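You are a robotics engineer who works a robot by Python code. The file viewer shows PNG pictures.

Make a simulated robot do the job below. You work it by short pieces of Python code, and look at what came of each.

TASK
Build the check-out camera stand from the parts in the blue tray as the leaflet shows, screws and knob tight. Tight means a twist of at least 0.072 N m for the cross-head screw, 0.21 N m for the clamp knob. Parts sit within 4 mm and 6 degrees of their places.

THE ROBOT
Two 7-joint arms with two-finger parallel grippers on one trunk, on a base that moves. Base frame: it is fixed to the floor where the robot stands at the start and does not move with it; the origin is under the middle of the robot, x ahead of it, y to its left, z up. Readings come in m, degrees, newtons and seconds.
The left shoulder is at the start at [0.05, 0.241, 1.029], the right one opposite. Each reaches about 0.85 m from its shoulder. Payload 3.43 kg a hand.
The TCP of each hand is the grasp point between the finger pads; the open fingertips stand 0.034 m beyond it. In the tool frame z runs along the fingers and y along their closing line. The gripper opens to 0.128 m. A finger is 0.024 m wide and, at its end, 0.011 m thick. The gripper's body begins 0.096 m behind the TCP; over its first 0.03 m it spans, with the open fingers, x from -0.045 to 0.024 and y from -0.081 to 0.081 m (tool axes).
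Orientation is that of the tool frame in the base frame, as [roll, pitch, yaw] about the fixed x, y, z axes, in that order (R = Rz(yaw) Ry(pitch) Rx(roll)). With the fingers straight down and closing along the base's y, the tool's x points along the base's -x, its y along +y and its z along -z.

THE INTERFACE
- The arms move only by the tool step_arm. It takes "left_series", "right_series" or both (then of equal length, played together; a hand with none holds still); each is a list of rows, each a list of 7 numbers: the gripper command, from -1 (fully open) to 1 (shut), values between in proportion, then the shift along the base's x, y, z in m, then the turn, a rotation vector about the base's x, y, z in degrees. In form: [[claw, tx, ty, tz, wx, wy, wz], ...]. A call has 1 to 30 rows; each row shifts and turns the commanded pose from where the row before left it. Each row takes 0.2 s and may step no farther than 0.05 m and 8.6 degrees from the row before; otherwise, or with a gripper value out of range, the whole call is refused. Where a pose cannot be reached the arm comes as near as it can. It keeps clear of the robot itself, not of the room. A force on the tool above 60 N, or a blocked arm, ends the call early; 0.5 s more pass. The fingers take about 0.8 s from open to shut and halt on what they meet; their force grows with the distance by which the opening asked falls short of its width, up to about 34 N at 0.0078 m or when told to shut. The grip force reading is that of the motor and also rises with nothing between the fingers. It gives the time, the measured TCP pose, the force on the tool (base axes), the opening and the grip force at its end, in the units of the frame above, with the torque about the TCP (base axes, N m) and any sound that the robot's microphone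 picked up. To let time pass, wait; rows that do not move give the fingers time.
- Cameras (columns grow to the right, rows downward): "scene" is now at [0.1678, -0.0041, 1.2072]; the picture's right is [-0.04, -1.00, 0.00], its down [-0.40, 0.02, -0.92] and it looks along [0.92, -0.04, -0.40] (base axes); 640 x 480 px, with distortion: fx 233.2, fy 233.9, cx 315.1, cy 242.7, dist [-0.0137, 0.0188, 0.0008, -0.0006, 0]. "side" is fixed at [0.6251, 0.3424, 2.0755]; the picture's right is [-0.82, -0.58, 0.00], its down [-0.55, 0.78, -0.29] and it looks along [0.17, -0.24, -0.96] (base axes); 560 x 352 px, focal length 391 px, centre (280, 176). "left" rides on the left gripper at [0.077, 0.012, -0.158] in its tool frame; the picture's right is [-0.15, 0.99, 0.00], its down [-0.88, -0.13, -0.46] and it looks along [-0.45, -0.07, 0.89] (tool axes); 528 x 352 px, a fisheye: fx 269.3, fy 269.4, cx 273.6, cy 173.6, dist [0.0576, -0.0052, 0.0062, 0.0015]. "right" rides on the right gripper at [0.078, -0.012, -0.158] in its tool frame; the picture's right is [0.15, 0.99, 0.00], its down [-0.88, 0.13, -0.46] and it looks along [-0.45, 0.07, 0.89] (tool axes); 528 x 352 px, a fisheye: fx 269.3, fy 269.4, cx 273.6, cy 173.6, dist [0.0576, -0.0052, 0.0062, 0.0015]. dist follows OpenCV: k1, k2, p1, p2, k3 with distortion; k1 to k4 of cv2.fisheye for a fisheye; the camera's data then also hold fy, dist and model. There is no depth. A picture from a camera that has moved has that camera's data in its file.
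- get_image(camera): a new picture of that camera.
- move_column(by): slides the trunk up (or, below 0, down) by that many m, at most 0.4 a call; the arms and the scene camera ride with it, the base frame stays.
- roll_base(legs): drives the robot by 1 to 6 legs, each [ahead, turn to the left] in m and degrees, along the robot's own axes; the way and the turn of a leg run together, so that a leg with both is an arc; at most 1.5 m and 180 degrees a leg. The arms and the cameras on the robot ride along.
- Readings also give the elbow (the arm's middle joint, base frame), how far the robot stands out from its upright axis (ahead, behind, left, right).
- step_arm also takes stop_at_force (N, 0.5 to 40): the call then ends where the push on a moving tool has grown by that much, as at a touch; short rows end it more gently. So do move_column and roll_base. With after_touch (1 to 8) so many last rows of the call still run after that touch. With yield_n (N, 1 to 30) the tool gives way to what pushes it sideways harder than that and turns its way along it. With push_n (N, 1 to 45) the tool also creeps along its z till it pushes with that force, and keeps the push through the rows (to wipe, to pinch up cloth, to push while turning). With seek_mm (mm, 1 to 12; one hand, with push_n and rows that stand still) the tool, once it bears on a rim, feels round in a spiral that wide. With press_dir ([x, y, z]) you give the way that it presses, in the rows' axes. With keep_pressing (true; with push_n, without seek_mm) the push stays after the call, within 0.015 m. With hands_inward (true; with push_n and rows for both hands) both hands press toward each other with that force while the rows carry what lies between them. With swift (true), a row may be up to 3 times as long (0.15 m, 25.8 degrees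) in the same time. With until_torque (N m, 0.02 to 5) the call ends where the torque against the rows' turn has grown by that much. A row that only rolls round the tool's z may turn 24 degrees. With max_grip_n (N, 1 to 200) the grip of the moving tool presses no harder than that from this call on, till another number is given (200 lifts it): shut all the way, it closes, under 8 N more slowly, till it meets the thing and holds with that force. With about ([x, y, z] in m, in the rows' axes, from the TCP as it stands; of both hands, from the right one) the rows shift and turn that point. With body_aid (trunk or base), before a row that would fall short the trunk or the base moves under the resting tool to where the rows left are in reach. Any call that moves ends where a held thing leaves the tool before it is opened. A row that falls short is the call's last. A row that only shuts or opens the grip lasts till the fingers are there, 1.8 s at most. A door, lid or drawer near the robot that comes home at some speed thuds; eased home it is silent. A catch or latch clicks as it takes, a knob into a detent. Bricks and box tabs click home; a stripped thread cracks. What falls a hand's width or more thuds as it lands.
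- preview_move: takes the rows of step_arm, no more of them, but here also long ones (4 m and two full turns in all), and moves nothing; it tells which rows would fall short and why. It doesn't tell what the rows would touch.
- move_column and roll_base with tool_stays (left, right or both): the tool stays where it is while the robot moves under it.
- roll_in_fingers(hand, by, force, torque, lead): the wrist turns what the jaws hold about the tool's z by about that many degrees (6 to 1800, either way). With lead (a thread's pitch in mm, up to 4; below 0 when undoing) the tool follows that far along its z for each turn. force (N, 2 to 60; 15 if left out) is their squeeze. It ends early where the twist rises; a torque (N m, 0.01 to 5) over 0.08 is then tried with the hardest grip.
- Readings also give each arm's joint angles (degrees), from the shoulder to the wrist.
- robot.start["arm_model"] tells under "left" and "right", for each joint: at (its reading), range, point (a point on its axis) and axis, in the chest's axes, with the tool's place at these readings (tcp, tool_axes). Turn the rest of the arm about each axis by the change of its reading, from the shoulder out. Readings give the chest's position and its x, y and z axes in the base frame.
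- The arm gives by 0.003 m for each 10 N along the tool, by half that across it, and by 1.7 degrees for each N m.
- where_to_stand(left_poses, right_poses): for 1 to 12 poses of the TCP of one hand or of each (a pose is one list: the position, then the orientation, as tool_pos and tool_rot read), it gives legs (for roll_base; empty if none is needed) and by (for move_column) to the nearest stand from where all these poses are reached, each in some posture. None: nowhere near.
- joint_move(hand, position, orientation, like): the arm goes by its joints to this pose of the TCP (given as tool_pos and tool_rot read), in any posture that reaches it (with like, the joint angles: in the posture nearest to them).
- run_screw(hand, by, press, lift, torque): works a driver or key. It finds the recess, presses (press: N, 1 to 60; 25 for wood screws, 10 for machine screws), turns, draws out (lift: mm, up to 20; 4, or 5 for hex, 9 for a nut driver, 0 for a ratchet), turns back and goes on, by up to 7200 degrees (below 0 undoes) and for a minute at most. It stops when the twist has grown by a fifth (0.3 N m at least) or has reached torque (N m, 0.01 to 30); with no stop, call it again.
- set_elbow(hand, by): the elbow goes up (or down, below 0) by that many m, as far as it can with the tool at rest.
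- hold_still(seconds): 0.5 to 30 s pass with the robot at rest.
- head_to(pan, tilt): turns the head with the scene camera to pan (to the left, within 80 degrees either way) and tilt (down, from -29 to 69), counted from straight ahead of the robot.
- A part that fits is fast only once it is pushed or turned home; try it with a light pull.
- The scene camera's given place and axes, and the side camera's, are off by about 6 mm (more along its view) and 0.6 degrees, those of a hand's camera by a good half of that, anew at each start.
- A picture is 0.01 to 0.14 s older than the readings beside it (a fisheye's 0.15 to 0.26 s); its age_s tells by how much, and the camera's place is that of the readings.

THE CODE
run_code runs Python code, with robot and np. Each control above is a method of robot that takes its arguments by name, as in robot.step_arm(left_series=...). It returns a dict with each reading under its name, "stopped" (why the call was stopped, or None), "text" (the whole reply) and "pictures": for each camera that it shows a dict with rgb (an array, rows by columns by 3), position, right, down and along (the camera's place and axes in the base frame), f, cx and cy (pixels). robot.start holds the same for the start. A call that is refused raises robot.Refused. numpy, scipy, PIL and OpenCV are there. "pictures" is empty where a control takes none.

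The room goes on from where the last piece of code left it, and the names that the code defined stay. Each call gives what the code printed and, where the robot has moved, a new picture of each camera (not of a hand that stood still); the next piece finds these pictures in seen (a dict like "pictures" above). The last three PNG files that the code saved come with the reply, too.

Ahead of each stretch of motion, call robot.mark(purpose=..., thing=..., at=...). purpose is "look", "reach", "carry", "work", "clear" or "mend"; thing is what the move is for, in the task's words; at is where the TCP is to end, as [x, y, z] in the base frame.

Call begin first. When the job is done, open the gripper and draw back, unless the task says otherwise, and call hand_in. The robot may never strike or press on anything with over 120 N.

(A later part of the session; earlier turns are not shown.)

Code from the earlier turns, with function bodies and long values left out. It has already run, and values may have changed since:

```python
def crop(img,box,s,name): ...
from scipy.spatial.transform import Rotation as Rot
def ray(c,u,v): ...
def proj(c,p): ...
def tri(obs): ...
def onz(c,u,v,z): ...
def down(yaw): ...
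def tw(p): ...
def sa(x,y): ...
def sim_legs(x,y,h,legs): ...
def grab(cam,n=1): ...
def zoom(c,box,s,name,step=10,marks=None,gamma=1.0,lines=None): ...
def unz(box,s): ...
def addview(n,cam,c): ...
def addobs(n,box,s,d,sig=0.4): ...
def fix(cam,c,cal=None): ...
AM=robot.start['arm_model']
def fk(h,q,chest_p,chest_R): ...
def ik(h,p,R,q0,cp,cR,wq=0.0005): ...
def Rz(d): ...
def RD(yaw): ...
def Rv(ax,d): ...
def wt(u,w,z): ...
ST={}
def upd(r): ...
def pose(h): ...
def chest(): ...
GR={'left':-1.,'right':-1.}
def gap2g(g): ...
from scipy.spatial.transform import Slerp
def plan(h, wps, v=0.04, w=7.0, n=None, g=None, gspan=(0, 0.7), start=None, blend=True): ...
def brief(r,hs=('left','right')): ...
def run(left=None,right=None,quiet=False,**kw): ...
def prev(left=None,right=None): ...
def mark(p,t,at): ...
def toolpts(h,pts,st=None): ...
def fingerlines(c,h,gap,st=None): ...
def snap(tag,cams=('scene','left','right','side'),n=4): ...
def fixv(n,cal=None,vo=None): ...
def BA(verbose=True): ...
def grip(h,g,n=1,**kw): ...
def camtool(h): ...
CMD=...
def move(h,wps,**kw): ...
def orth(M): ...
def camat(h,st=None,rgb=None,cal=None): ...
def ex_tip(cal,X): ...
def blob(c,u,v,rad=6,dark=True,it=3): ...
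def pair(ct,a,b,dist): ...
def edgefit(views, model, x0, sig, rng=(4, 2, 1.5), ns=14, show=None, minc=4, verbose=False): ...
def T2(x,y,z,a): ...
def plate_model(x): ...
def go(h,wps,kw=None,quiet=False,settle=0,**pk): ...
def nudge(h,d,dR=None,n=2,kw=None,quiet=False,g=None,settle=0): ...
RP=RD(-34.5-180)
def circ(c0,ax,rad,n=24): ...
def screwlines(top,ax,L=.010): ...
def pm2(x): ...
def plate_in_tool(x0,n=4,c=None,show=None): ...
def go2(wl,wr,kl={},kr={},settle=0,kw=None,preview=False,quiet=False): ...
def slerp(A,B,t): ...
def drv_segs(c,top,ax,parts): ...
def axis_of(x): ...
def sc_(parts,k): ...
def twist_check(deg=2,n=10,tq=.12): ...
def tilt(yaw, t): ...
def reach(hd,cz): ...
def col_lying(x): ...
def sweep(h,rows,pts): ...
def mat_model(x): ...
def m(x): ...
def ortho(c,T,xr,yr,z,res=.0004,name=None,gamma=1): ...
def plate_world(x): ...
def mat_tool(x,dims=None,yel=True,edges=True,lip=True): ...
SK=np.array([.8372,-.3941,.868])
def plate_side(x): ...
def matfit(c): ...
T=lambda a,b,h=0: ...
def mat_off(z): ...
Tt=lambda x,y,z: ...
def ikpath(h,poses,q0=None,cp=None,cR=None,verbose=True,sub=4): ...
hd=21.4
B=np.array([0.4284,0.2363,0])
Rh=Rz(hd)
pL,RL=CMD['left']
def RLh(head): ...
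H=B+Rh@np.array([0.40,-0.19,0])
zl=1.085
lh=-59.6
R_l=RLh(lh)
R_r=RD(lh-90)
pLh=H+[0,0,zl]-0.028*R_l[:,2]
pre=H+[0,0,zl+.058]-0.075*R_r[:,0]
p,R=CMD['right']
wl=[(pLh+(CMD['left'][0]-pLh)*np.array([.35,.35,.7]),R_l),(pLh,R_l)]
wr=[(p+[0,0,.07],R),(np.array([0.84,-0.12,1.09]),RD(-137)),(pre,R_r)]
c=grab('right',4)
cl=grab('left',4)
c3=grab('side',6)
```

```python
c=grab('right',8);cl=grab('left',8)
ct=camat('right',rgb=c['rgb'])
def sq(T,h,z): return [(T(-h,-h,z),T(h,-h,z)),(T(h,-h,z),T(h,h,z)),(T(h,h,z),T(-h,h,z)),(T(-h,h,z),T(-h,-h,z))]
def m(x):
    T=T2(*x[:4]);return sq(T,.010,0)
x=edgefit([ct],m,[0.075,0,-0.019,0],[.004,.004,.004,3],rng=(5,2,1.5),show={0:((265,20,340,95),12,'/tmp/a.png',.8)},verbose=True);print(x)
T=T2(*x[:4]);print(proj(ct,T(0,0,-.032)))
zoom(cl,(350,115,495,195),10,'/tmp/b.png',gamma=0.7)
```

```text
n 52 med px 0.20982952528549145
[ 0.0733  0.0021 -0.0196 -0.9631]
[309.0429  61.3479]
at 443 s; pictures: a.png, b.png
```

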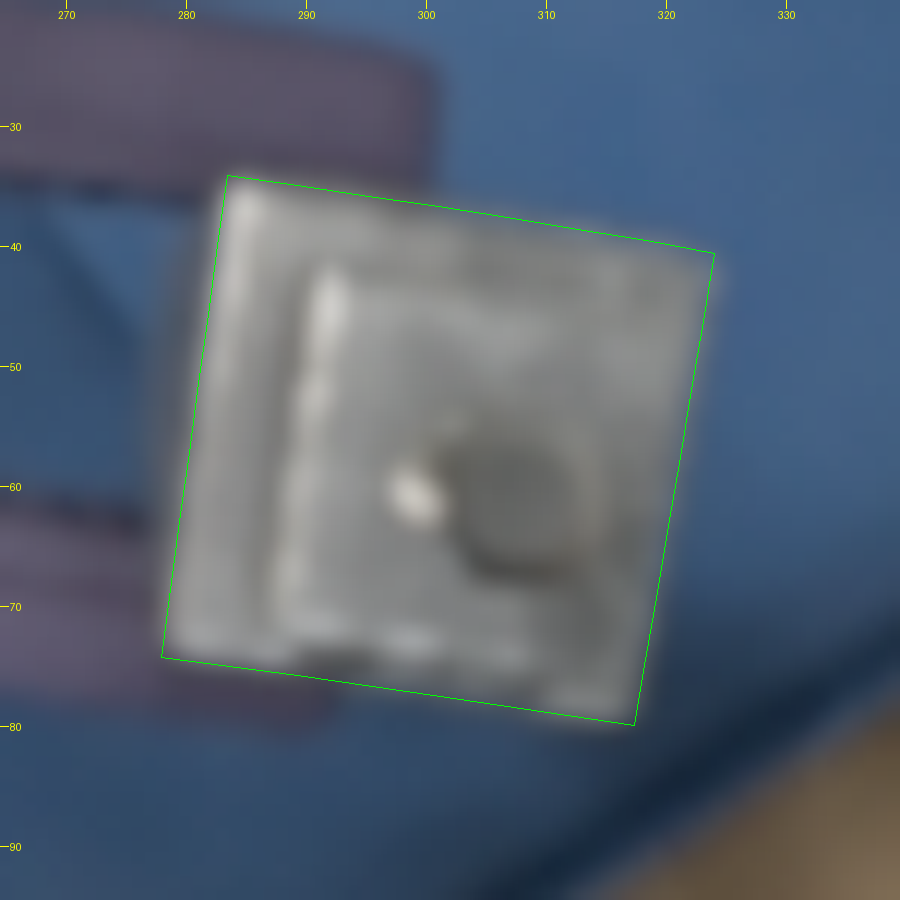

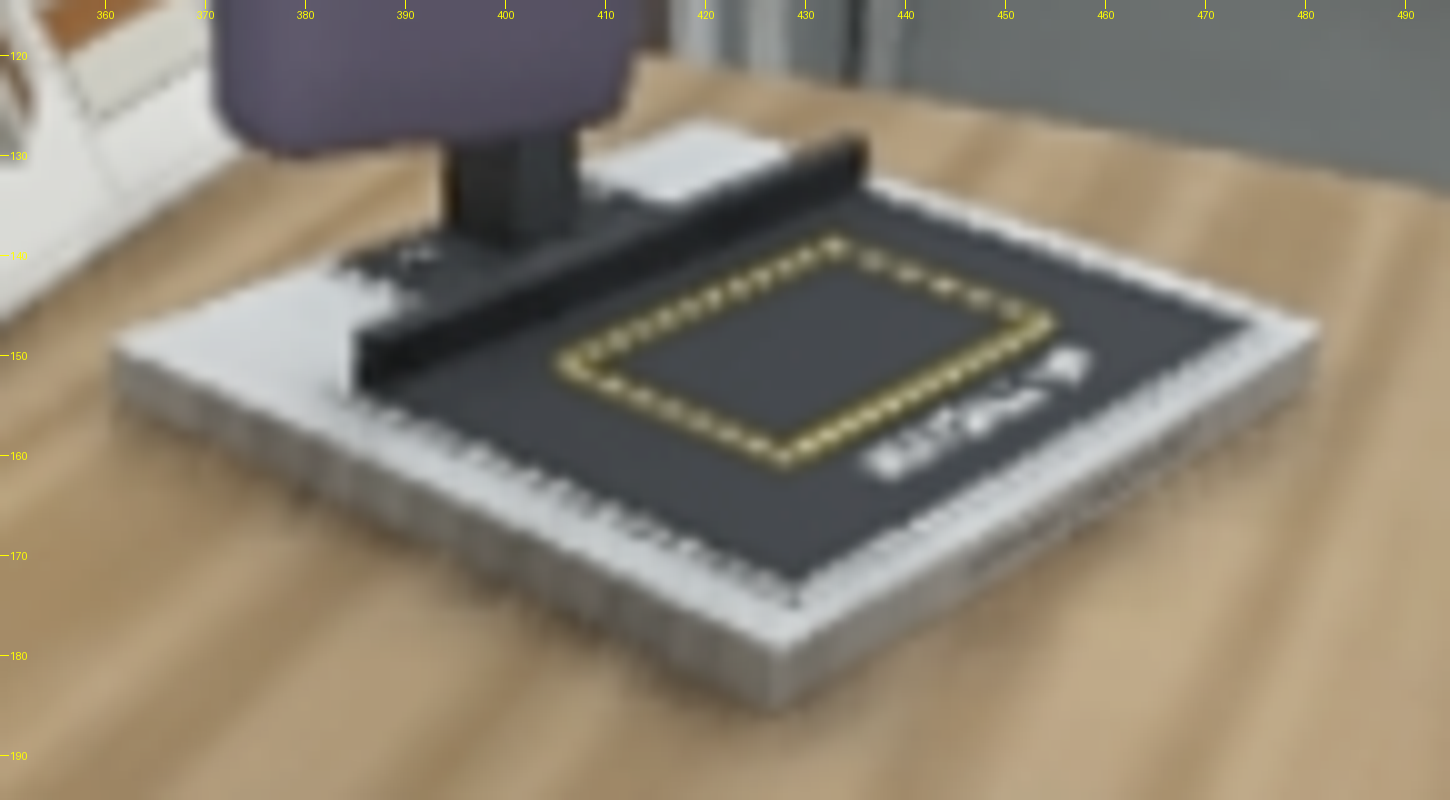

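```python
p,R=CMD['right']
tg=p+R@np.array([0.0733,0.002,0.0])
mark('reach','column',tg)
r=go('right',[(tg,R)],n=6,g=gap2g(0.04),settle=3)
c=grab('right',6);cl=grab('left',4);ct=camat('right',rgb=c['rgb'])
x=edgefit([ct],m,[0.0,0,-0.0196,0],[.004,.004,.001,3],rng=(4,2,1.5),show={0:((230,130,330,230),10,'/tmp/a.png',.8)},verbose=True);print(x)
zoom(cl,(180,0,380,200),5,'/tmp/b.png',gamma=0.8)
for ah,le,z,hh in[(0.30,0.42,1.10,-30),(0.33,0.40,1.10,-15),(0.28,0.40,1.10,-59.6),(0.36,0.45,1.10,0)]:
    P=B+Rh@np.array([ah,le,z]);print(P,tw(P))
    ikpath('left',[('back',CMD['left'][0]-0.1*R_l[:,2],R_l),('park',P,RLh(hh))])
```

```text
t 444.4
right: p [0.8703, 0.2041, 1.1411] tw [0.7912 0.416  1.1411] rot [179.7, -0.1, 30.3] F [-1.0, 0.1, 0.1] T [-0.04, 0.02, 0.04] gap 0.0406 gf 0.0
   q [105.7, 46.4, -81.3, 110.3, -72.6, 104.7, 58.2] elbow [0.8437, -0.0837, 1.2925]
right joints allow a turn about the tool's z of: [120.0, -230.0]
stops so far: 1
n 43 med px 0.26076843189779725
[-0.0043  0.0012 -0.0094 -0.2811]
[0.5545 0.7368 1.1   ] [0.3518 0.8524 1.1   ]
back [ 41.  42. -64. 121. 116. -15. 120.] err 0.0000 0.0 margin 23 (J4) elbow tw [0.27 0.82 1.06]
park [-47.  40.  58. 106. 148. -78.  98.] err 0.0000 0.0 margin 16 (J5) elbow tw [-0.    0.64  1.07]
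[0.5897 0.7291 1.1   ] [0.3878 0.8538 1.1   ]
back [ 41.  42. -64. 121. 116. -15. 120.] err 0.0000 0.0 margin 23 (J4) elbow tw [0.27 0.82 1.06]
park [-50.  33.  57. 121. 141. -56. 102.] err 0.0000 0.0 margin 16 (J1) elbow tw [-0.    0.6   1.06]
[0.5431 0.7109 1.1   ] [0.3473 0.8245 1.1   ]
back [ 41.  42. -64. 121. 116. -15. 120.] err 0.0000 0.0 margin 23 (J4) elbow tw [0.27 0.82 1.06]
park [ -36.   57.   43.   91.  155. -101.   93.] err 0.0000 0.0 margin 9 (J5) elbow tw [0.03 0.73 1.1 ]
[0.5994 0.7866 1.1   ] [0.3828 0.9119 1.1   ]
back [ 41.  42. -64. 121. 116. -15. 120.] err 0.0000 0.0 margin 23 (J4) elbow tw [0.27 0.82 1.06]
park [-49.  32.  56. 121. 135. -42. 106.] err 0.0000 0.0 margin 17 (J1) elbow tw [-0.    0.6   1.06]
at 444 s; pictures: scene, right, left, side, a.png, b.png
```

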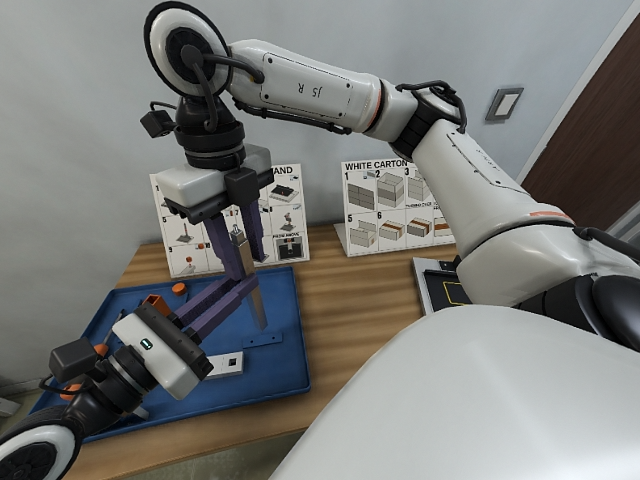

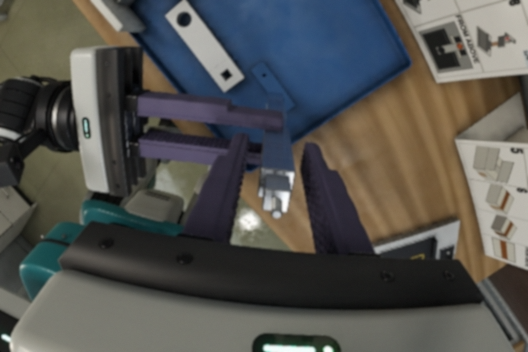

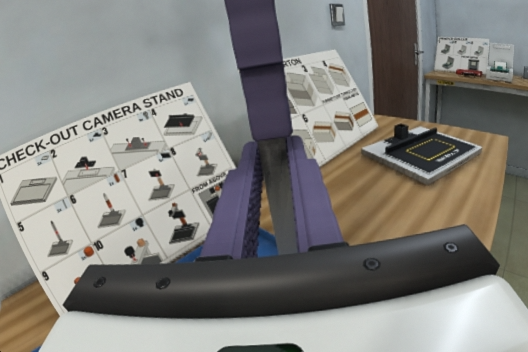

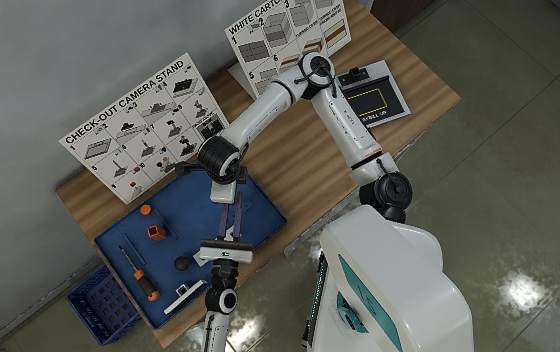

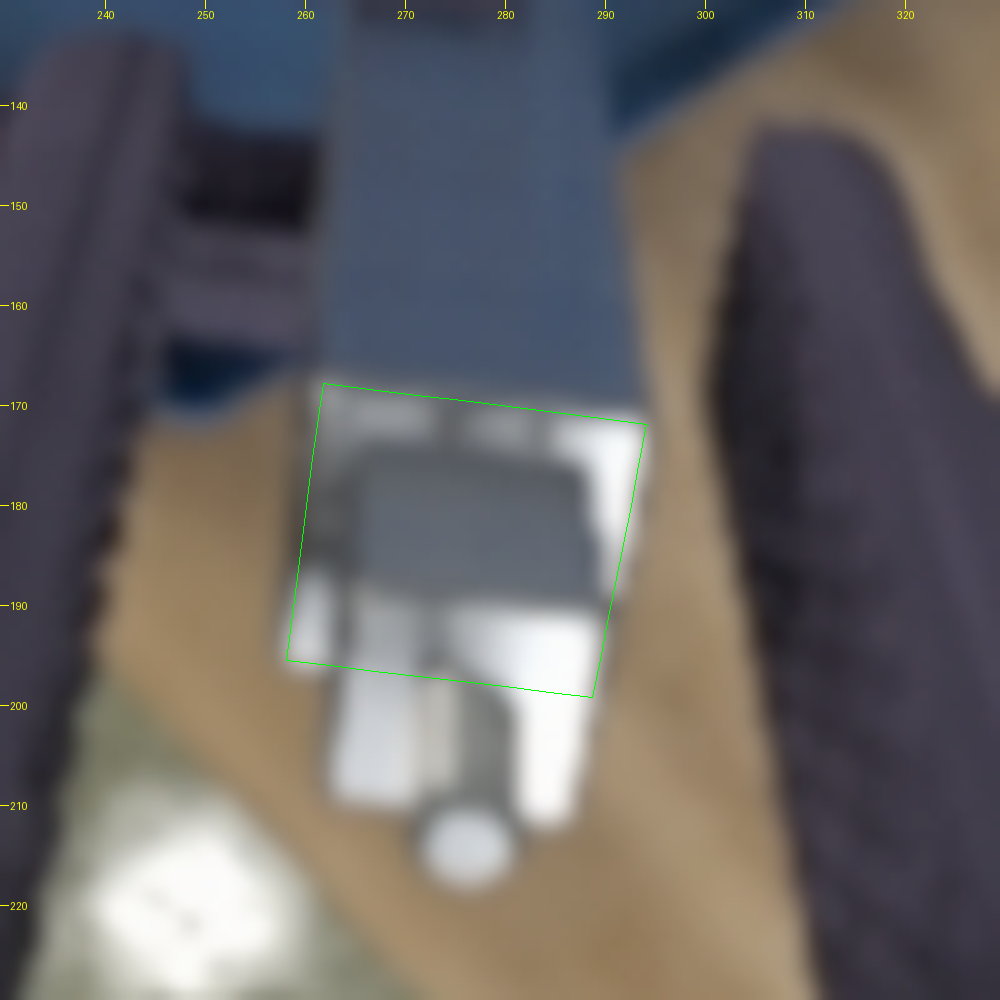

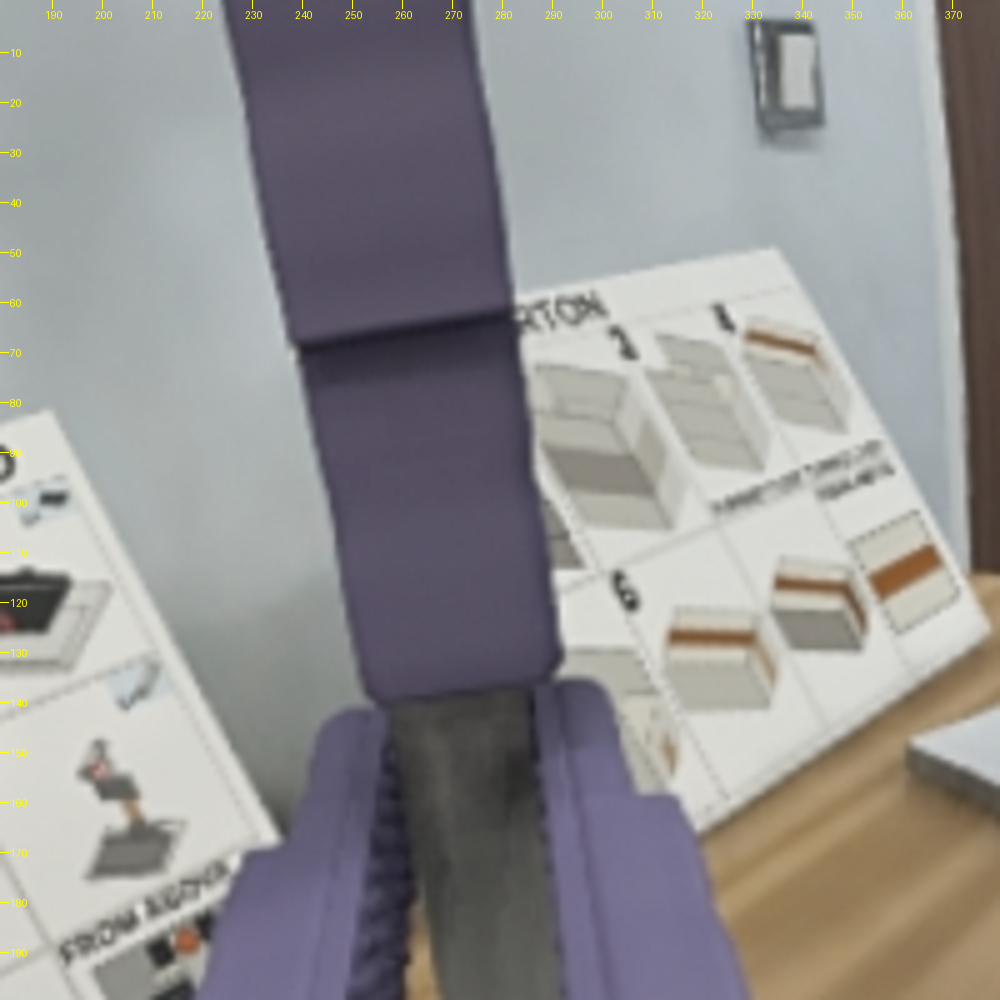

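```python
r=nudge('right',CMD['right'][1]@np.array([0,0.001,0]),n=1,g=1,settle=5)
brief(r,('left',))
```

```text
t 445.7
right: p [0.8701, 0.2025, 1.14] tw [0.7914 0.4144 1.14  ] rot [180.0, -0.2, 30.2] F [-1.6, 0.7, -0.2] T [0.08, 0.07, -0.01] gap 0.0195 gf 34.5
   q [105.6, 46.7, -81.2, 110.4, -72.6, 104.6, 57.9] elbow [0.8412, -0.0862, 1.2924]
right joints allow a turn about the tool's z of: [120.0, -230.0]
stops so far: 1
t 445.7
left: p [0.8572, 0.2303, 1.0838] tw [0.772  0.4381 1.0838] rot [-133.6, -89.6, -106.0] F [1.5, -2.4, -0.4] T [0.07, 0.04, -0.02] gap 0.0191 gf 34.0
   q [63.9, 26.9, -89.0, 109.5, 106.6, 2.9, 137.6] elbow [0.5792, 0.6886, 1.1064]
right joints allow a turn about the tool's z of: [120.0, -230.0]
stops so far: 1
at 446 s; pictures: scene, right, left, side
```

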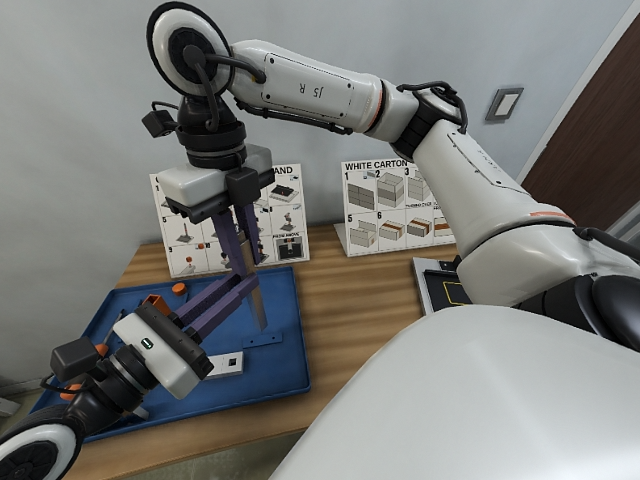

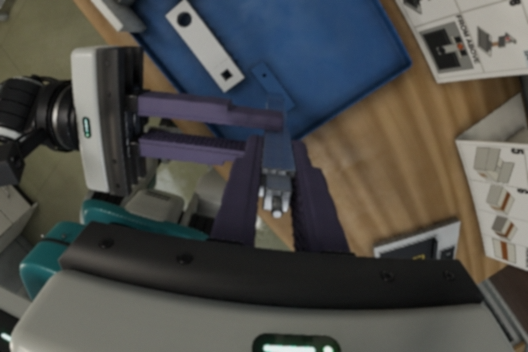

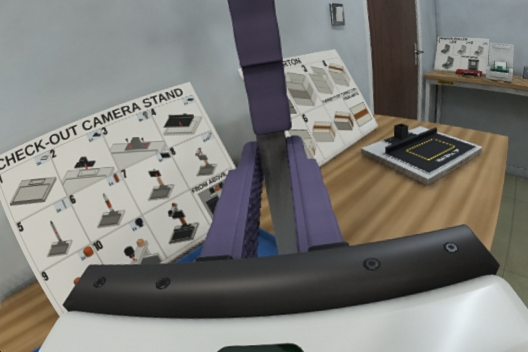

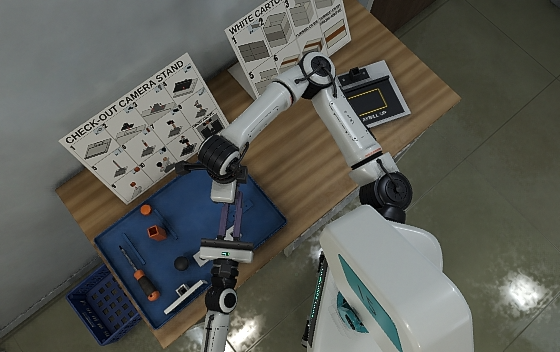

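```python
p,R=CMD['left'];tg=p-0.12*R[:,2]
mark('clear','column',tg)
grip('left',gap2g(0.05),quiet=True)
r=go('left',[(tg,R)],n=6,settle=3)
brief(r,('right',))
c=grab('right',8);cl=grab('left',8);CH=(c,cl,pose('right'),pose('left'))
zoom(c,(230,70,330,230),7,'/tmp/a.png',gamma=0.8)
zoom(cl,(200,0,350,270),4,'/tmp/b.png',gamma=0.8)
```

```text
t 448.4
left: p [0.7939, 0.3335, 1.0868] tw [0.6848 0.5221 1.0868] rot [-155.8, -90.0, -83.9] F [0.3, 0.5, 1.5] T [0.02, 0.0, -0.02] gap 0.0506 gf 0.1
   q [36.0, 44.9, -58.3, 122.4, 116.9, -19.4, 118.6] elbow [0.4414, 0.7227, 1.0499]
left joints allow a turn about the tool's z of: [300.0, -90.0]
stops so far: 1
t 448.4
right: p [0.8709, 0.201, 1.141] tw [0.7926 0.4132 1.141 ] rot [180.0, -0.1, 30.2] F [0.0, 0.4, 0.4] T [0.0, 0.03, -0.01] gap 0.0195 gf 34.0
   q [105.6, 46.7, -81.2, 110.2, -72.5, 104.8, 57.8] elbow [0.8412, -0.0862, 1.2924]
left joints allow a turn about the tool's z of: [300.0, -90.0]
stops so far: 1
at 448 s; pictures: scene, left, side, a.png, b.png
```

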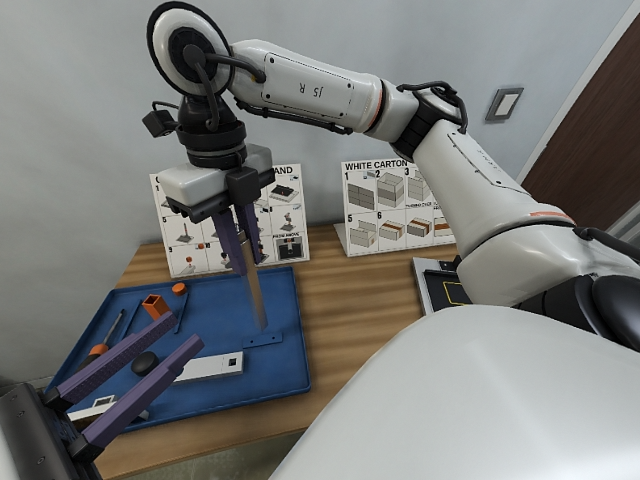

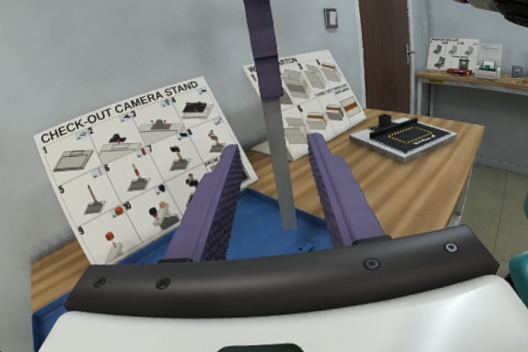

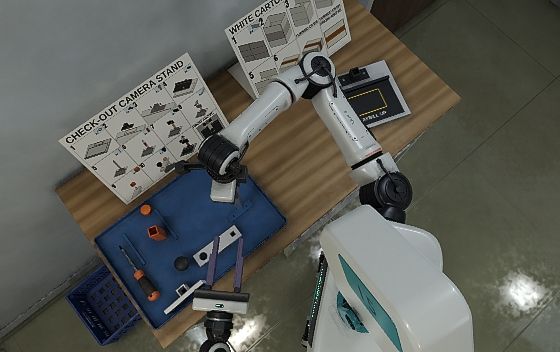

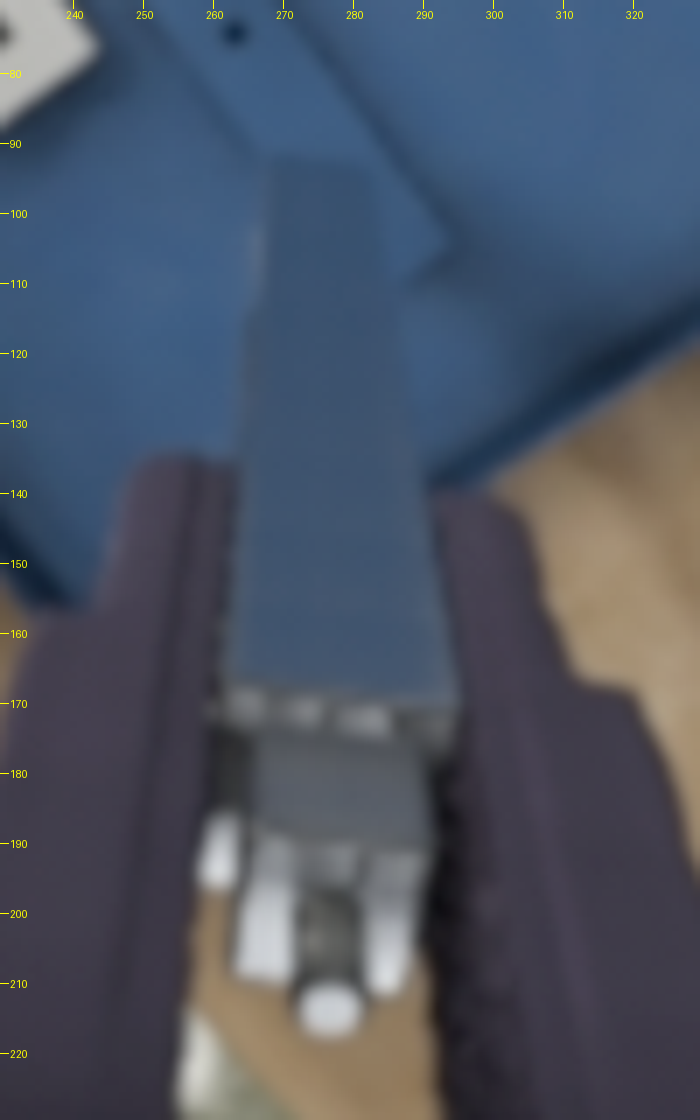

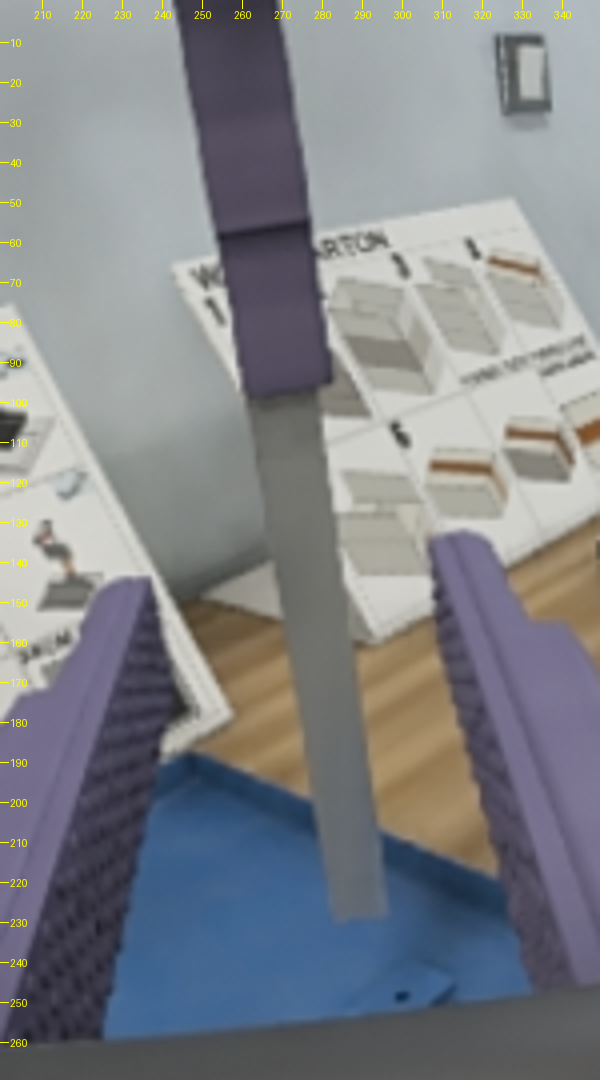

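```python
c,cl,(pr_,Rr_),(pl_,Rl_)=CH
ct=camat('right',rgb=c['rgb'])
cL=camat('left',st=(Rr_.T@(pl_-pr_),Rr_.T@Rl_),rgb=cl['rgb'])
def colm(x):
    # x: top x,y ; shoulder z ; bottom x,y,z ; left cam offset dx,dz
    t=np.array([x[0],x[1],x[2]]);b=np.array(x[3:6]);h=.010
    P=lambda s,a,b_:t+(b-t)*s+np.array([a,b_,0])
    o=np.array([x[6],0,x[7]])
    r=[(P(0,h,-h),P(0,h,h)),(P(1,h,-h),P(1,h,h)),(P(.3,h,h),P(1,h,h)),(P(0,h,h),P(.25,h,h))]
    l=[(P(.27,h,-h)+o,P(1,h,-h)+o),(P(.27,-h,-h)+o,P(1,-h,-h)+o),(P(1,h,-h)+o,P(1,-h,-h)+o),
       (np.array([-.012,-.02,.034])+o,np.array([.012,-.02,.034])+o),(np.array([-.012,-.021,-.005])+o,np.array([-.012,-.021,.03])+o),(np.array([.012,-.021,-.005])+o,np.array([.012,-.021,.03])+o)]
    return {0:r,1:l}
x=edgefit([ct,cL],colm,[0,0,-.017,0,0,.22,0,0],[.002,.0005,.004,.004,.004,.008,.003,.003],rng=(4,2,1.5),show={0:((230,70,330,230),7,'/tmp/a.png',.8),1:((220,40,330,250),5,'/tmp/b.png',.8)},verbose=True,minc=2);print(x)
```

```text
n 132 med px 0.15277209027558625
[ 0.0029 -0.0005 -0.0242  0.0029 -0.0002  0.2168 -0.0007  0.0032]
at 448 s; pictures: a.png, b.png
```

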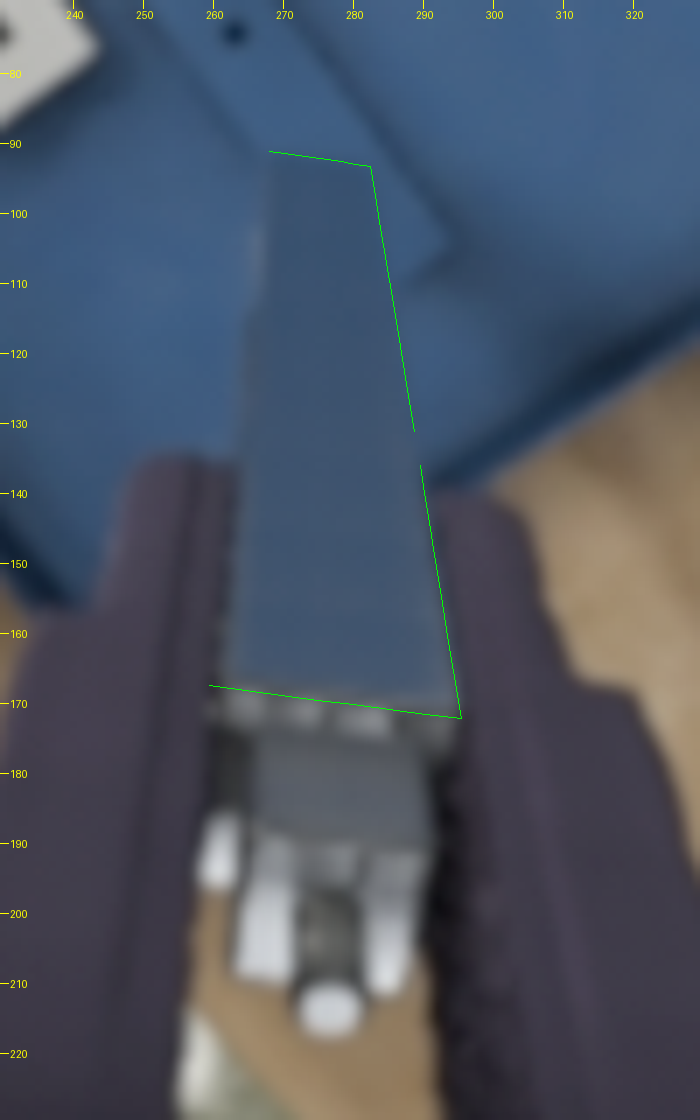

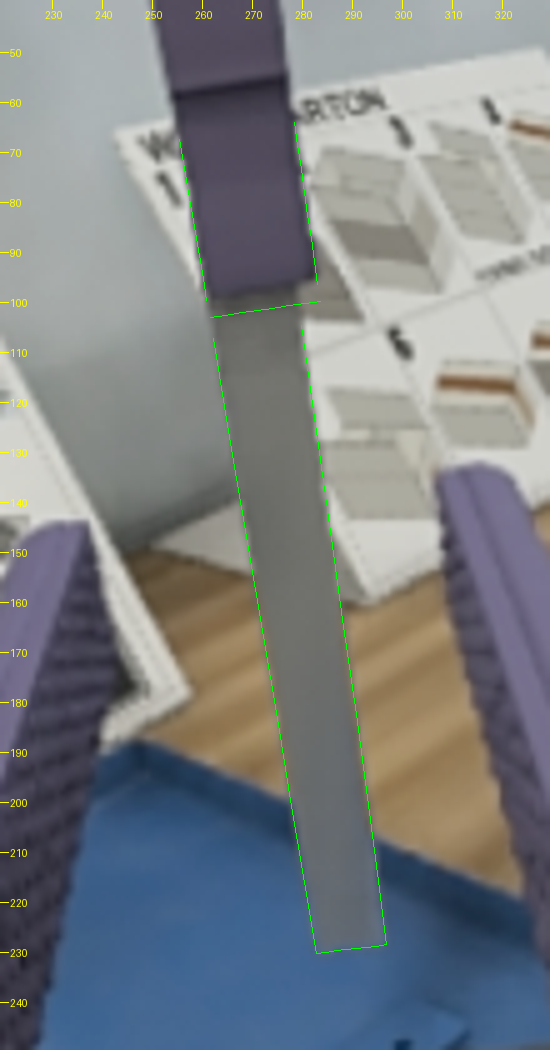

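```python
COLB=np.array([0.002,-0.0002,0.2215])
SKp=np.array([SK[0],SK[1],0.])
tgR=SKp+[0,0,0.906+0.2215+0.012]-RP@np.array([COLB[0],COLB[1],0])
PL=B+Rh@np.array([0.42,0.47,1.10])
wl=[(PL,RLh(5))]
wr=[(np.array([0.90,-0.10,1.141]),RD(-182)),(tgR,RP)]
ikpath('left',[('park',PL,RLh(5))],sub=8)
ikpath('right',[('mid',)+wr[0],('ins',)+wr[1]])
go2(wl,wr,kl=dict(n=20),kr=dict(n=22),settle=4,preview=True)
```

```text
park [-47.  44.  49. 117. 136. -27. 105.] err 0.0000 0.0 margin 19 (J1) elbow tw [0.   0.66 1.07]
mid [ 63.  93. -36. 108. -80. 115.  41.] err 0.0000 0.0 margin 0 (J6) elbow tw [ 0.72 -0.08  1.25]
ins [ 64. 115. -53.  69. -84. 105.  14.] err 0.0000 0.0 margin 10 (J6) elbow tw [ 0.62 -0.12  1.29]
26 rows: every row is in reach
at 448 s; pictures: scene, side
```

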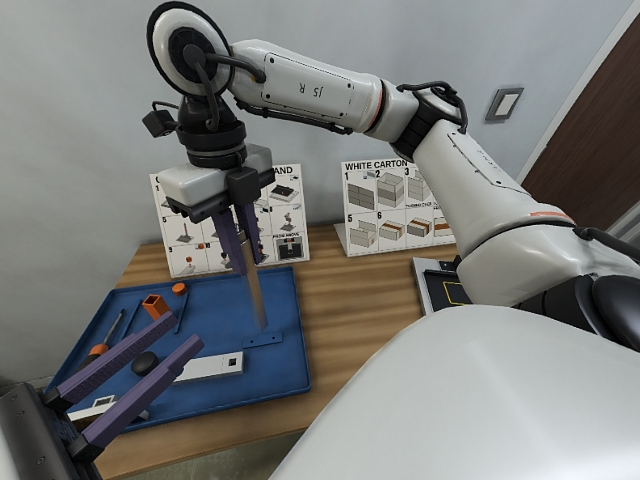

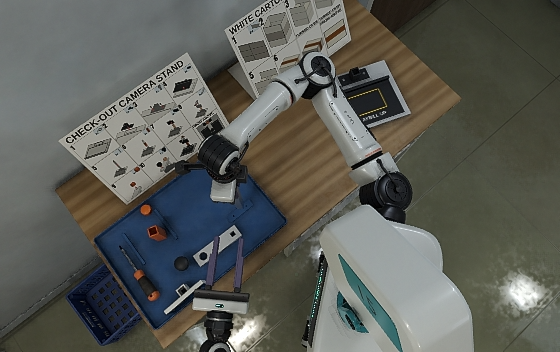

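```python
mark('carry','column',tgR)
r=go2(wl,wr,kl=dict(n=20),kr=dict(n=22),settle=4)
c=grab('right',8);ct=camat('right',rgb=c['rgb'])
zoom(c,(190,30,370,180),7,'/tmp/a.png',gamma=0.6)
```

```text
t 455.0
left: p [0.6479, 0.8279, 1.0993] tw [0.4194 0.964  1.0993] rot [153.8, -89.8, 30.8] F [0.3, 0.3, 0.6] T [0.02, -0.01, -0.01] gap 0.0506 gf 0.0
   q [-45.2, 42.8, 48.7, 116.8, 133.9, -28.5, 107.0] elbow [0.1697, 0.6337, 1.0712]
right: p [0.8366, -0.3926, 1.1373] tw [ 0.9084 -0.1701  1.1373] rot [179.9, 0.1, -34.7] F [-0.7, -0.9, 0.8] T [0.01, 0.0, -0.02] gap 0.0195 gf 33.9
   q [52.8, 119.0, -53.6, 69.3, -75.0, 98.6, 13.2] elbow [0.5697, -0.2651, 1.3234]
left joints allow a turn about the tool's z of: [300.0, -90.0]
right joints allow a turn about the tool's z of: [220.0, -180.0]
stops so far: 1
at 455 s; pictures: scene, right, left, side, a.png
```

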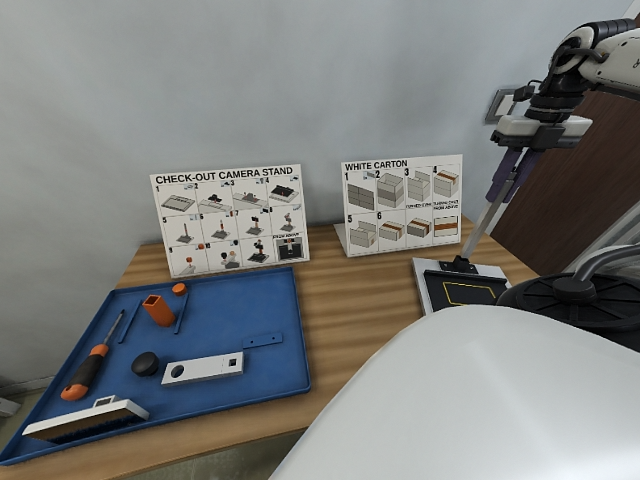

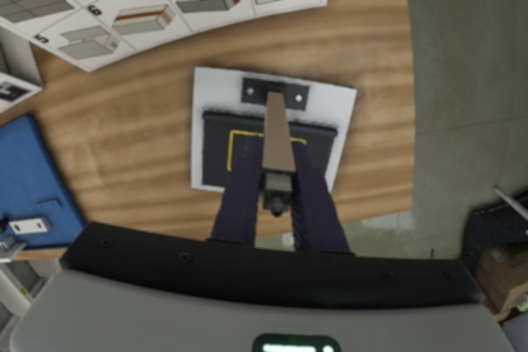

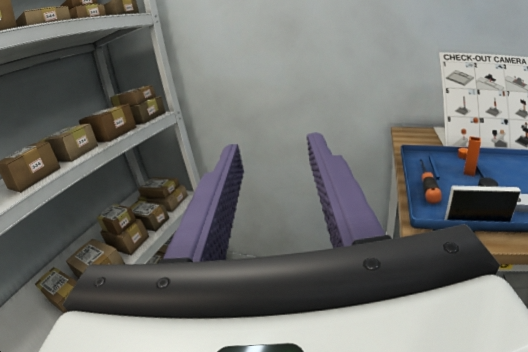

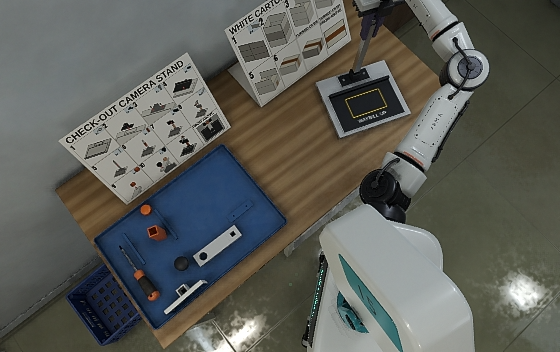

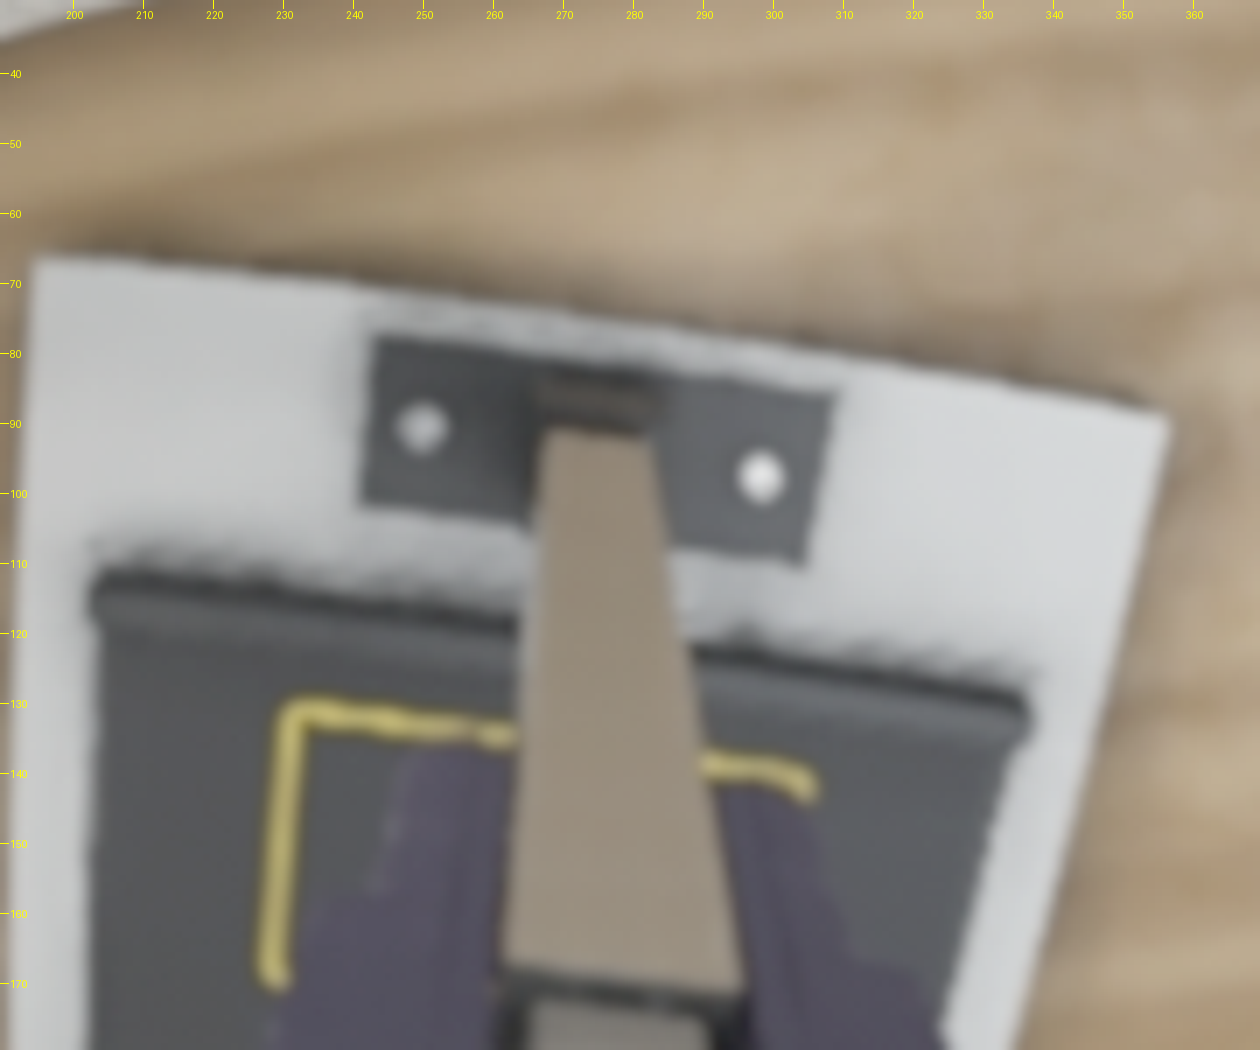

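```python
def col_off(zp,show=True):
    c=grab('right',8);ct=camat('right',rgb=c['rgb'])
    xp=edgefit([ct],pm2,[0.002,0,zp,0],[.004,.004,.002,1],rng=(4,2,1.5))
    T=T2(*xp[:4]);a=blob(c,*proj(ct,T(0,.038,-.0075)),5,dark=False);b=blob(c,*proj(ct,T(0,-.038,-.0075)),5,dark=False)
    A,B_=onz(ct,*a,zp-.0075),onz(ct,*b,zp-.0075);mid=(A+B_)/2
    def cm(x):
        t=np.array([.001,-.0003,-.0185]);b=np.array([x[0],x[1],.2215]);h=.010+x[2]
        P=lambda s,a,b_:t+(b-t)*s+np.array([a,b_,0])
        return [(P(1,h,-h),P(1,h,h)),(P(.6,h,h),P(1,h,h)),(P(.6,h,-h),P(1,h,-h))]
    xc=edgefit([ct],cm,[.002,0,0],[.003,.003,.0003],rng=(2,1.5),show={0:((235,65,315,125),14,'/tmp/a.png',.6)} if show else None)
    print('plate',xp,'screws mid',mid,'sep',np.linalg.norm(A-B_),'yaw',np.degrees(np.arctan2(-(A-B_)[0],(A-B_)[1])),'col',xc)
    return c
c=col_off(1.1385-0.868)
```

```text
plate [ 0.0026 -0.      0.2693 -0.113 ] screws mid [0.002  0.0002 0.263 ] sep 0.07607698102477435 yaw 0.09427378563213817 col [ 0.0022 -0.0005  0.0004]
at 455 s; pictures: a.png
```

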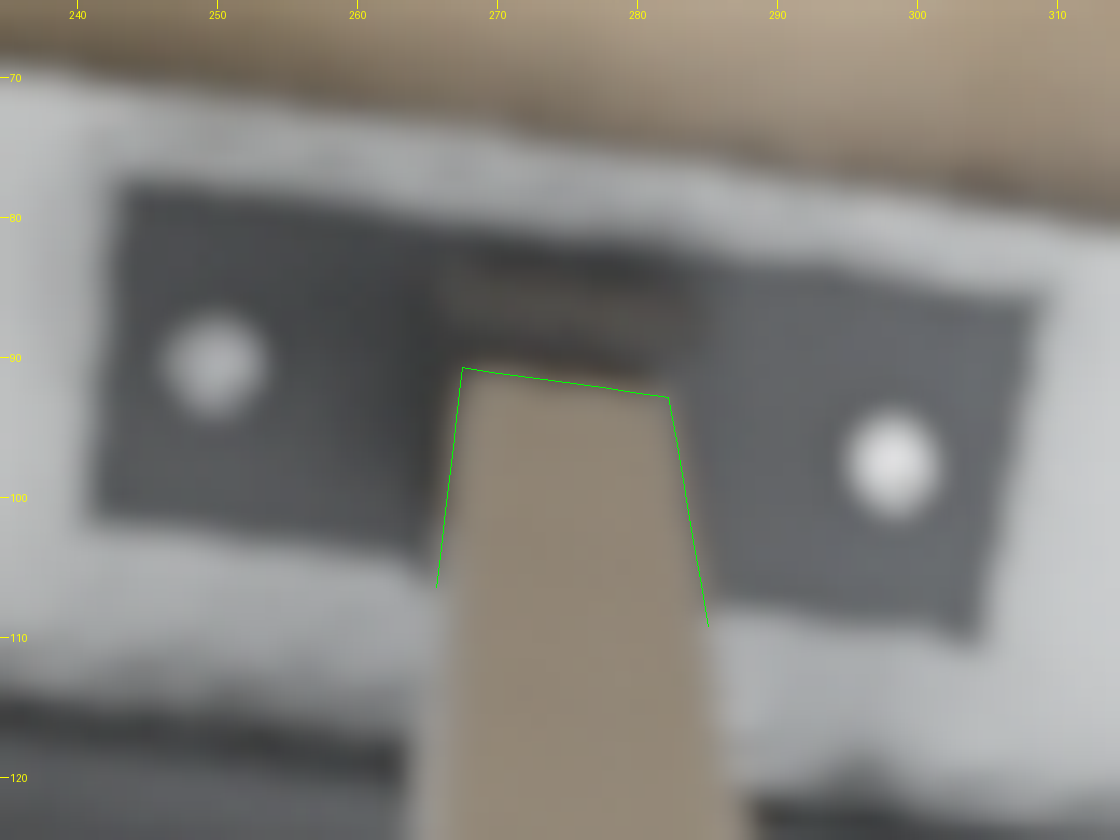

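```python
p,R=CMD['right']
tg=p+R@np.array([0,0.0005,0])+[0,0,-0.052]
mark('carry','column',tg)
r=go('right',[(p+R@np.array([0,0.0005,0])+[0,0,-.006],R),(tg,R)],n=12,kw=dict(stop_at_force=8))
print(CMD['right'][0])
```

```text
t 458.0
right: p [0.8357, -0.3939, 1.0932] tw [ 0.9078 -0.1715  1.0932] rot [-180.0, 0.2, -34.7] F [-1.3, 1.0, 0.0] T [0.04, 0.14, -0.03] gap 0.0195 gf 34.0
   q [55.8, 119.1, -62.9, 72.4, -73.8, 91.7, 13.6] elbow [0.5647, -0.2692, 1.3175]
right joints allow a turn about the tool's z of: [220.0, -180.0]
heard: snap
stops so far: 1
stopped in row 12 (right hand): the force on the tool changed by as much as was asked; the commanded pose now lies on the row's line, as far along as the tool got
[ 0.8352 -0.3935  1.0932]
at 458 s; pictures: scene, right, left, side
```

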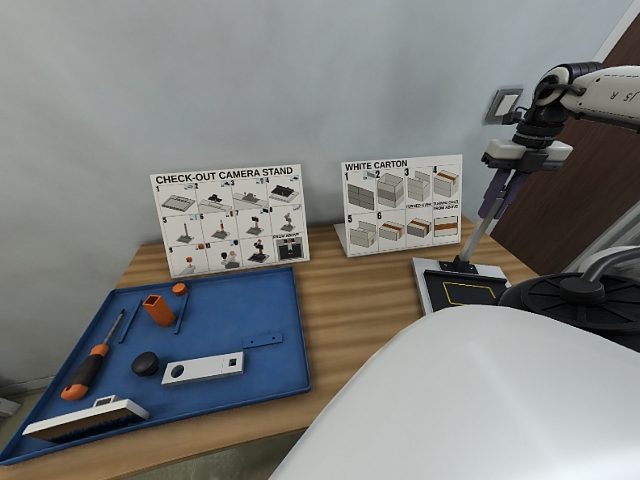

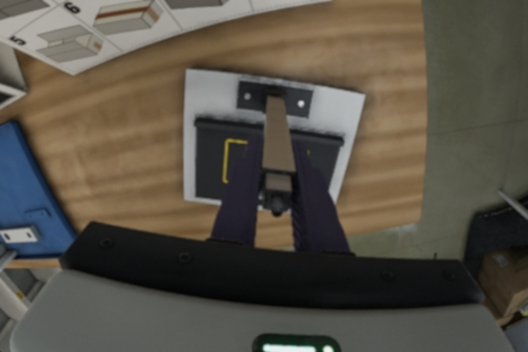

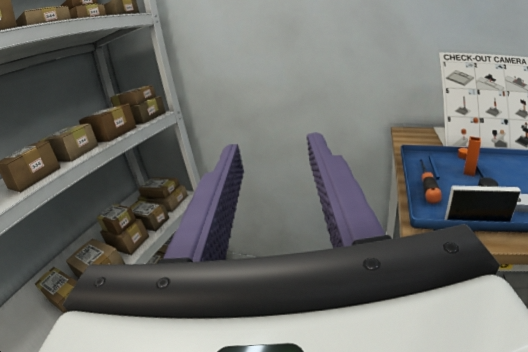

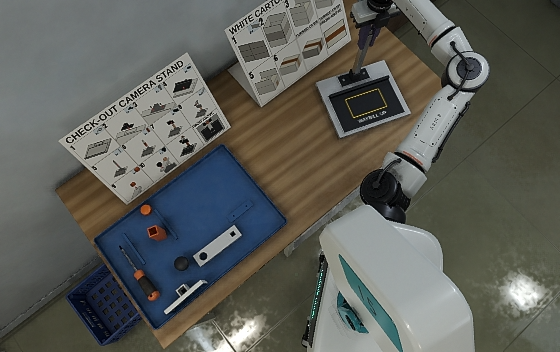

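```python
mark('work','column',CMD['right'][0]+[0,0,-0.004])
r=nudge('right',[0,0,-0.0045],n=2,settle=2)
r=nudge('right',[0,0,0.0045+0.0015],n=3,settle=3)
```

```text
t 458.9
right: p [0.8357, -0.3939, 1.0932] tw [ 0.9078 -0.1715  1.0932] rot [-180.0, 0.2, -34.7] F [-1.9, 0.9, 4.0] T [0.09, 0.17, 0.02] gap 0.0195 gf 33.6
   q [55.8, 119.0, -63.0, 72.3, -73.7, 91.6, 13.5] elbow [0.5654, -0.2665, 1.316]
right joints allow a turn about the tool's z of: [220.0, -180.0]
stops so far: 1
t 460.2
right: p [0.8358, -0.394, 1.0932] tw [ 0.9079 -0.1716  1.0932] rot [180.0, 0.3, -34.7] F [-4.6, 2.3, -0.8] T [-0.07, -0.1, -0.09] gap 0.0195 gf 34.0
   q [55.7, 119.2, -62.8, 72.5, -73.7, 91.6, 13.6] elbow [0.5626, -0.267, 1.317]
right joints allow a turn about the tool's z of: [220.0, -180.0]
stops so far: 1
at 460 s; pictures: scene, left, side
```

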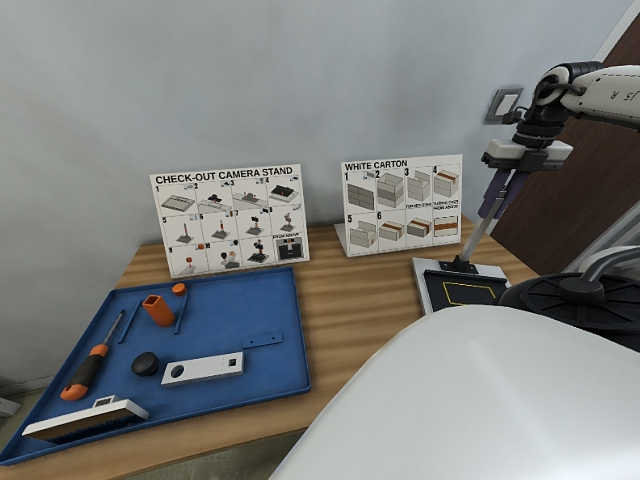

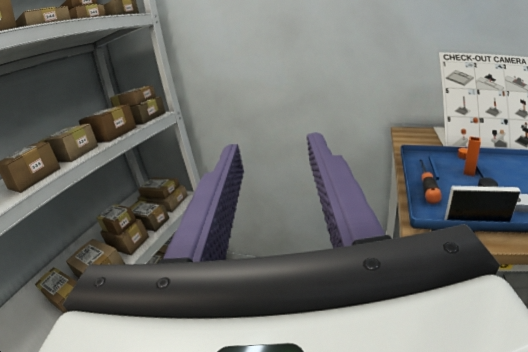

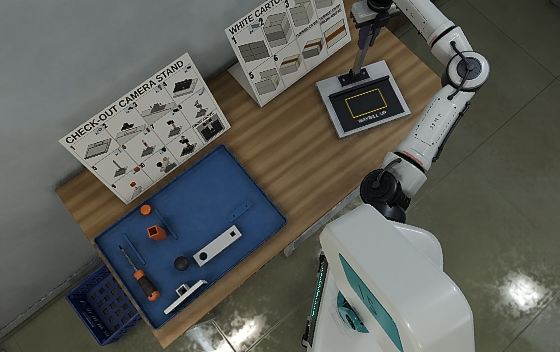

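```python
r=nudge('right',[0.0006,-0.0003,0.004],n=2,settle=3)
print(r['right_mean force'])
```

```text
t 461.3
right: p [0.8354, -0.3941, 1.1019] tw [ 0.9076 -0.1718  1.1019] rot [180.0, 0.3, -34.7] F [-0.7, 0.6, -0.6] T [0.1, 0.11, 0.02] gap 0.0195 gf 33.8
   q [54.9, 119.1, -61.1, 71.7, -73.7, 93.0, 13.3] elbow [0.5633, -0.2668, 1.3188]
right joints allow a turn about the tool's z of: [220.0, -180.0]
heard: pop
stops so far: 1
[-0.91, -0.2, -0.11]
at 461 s; pictures: scene, right, left, side
```

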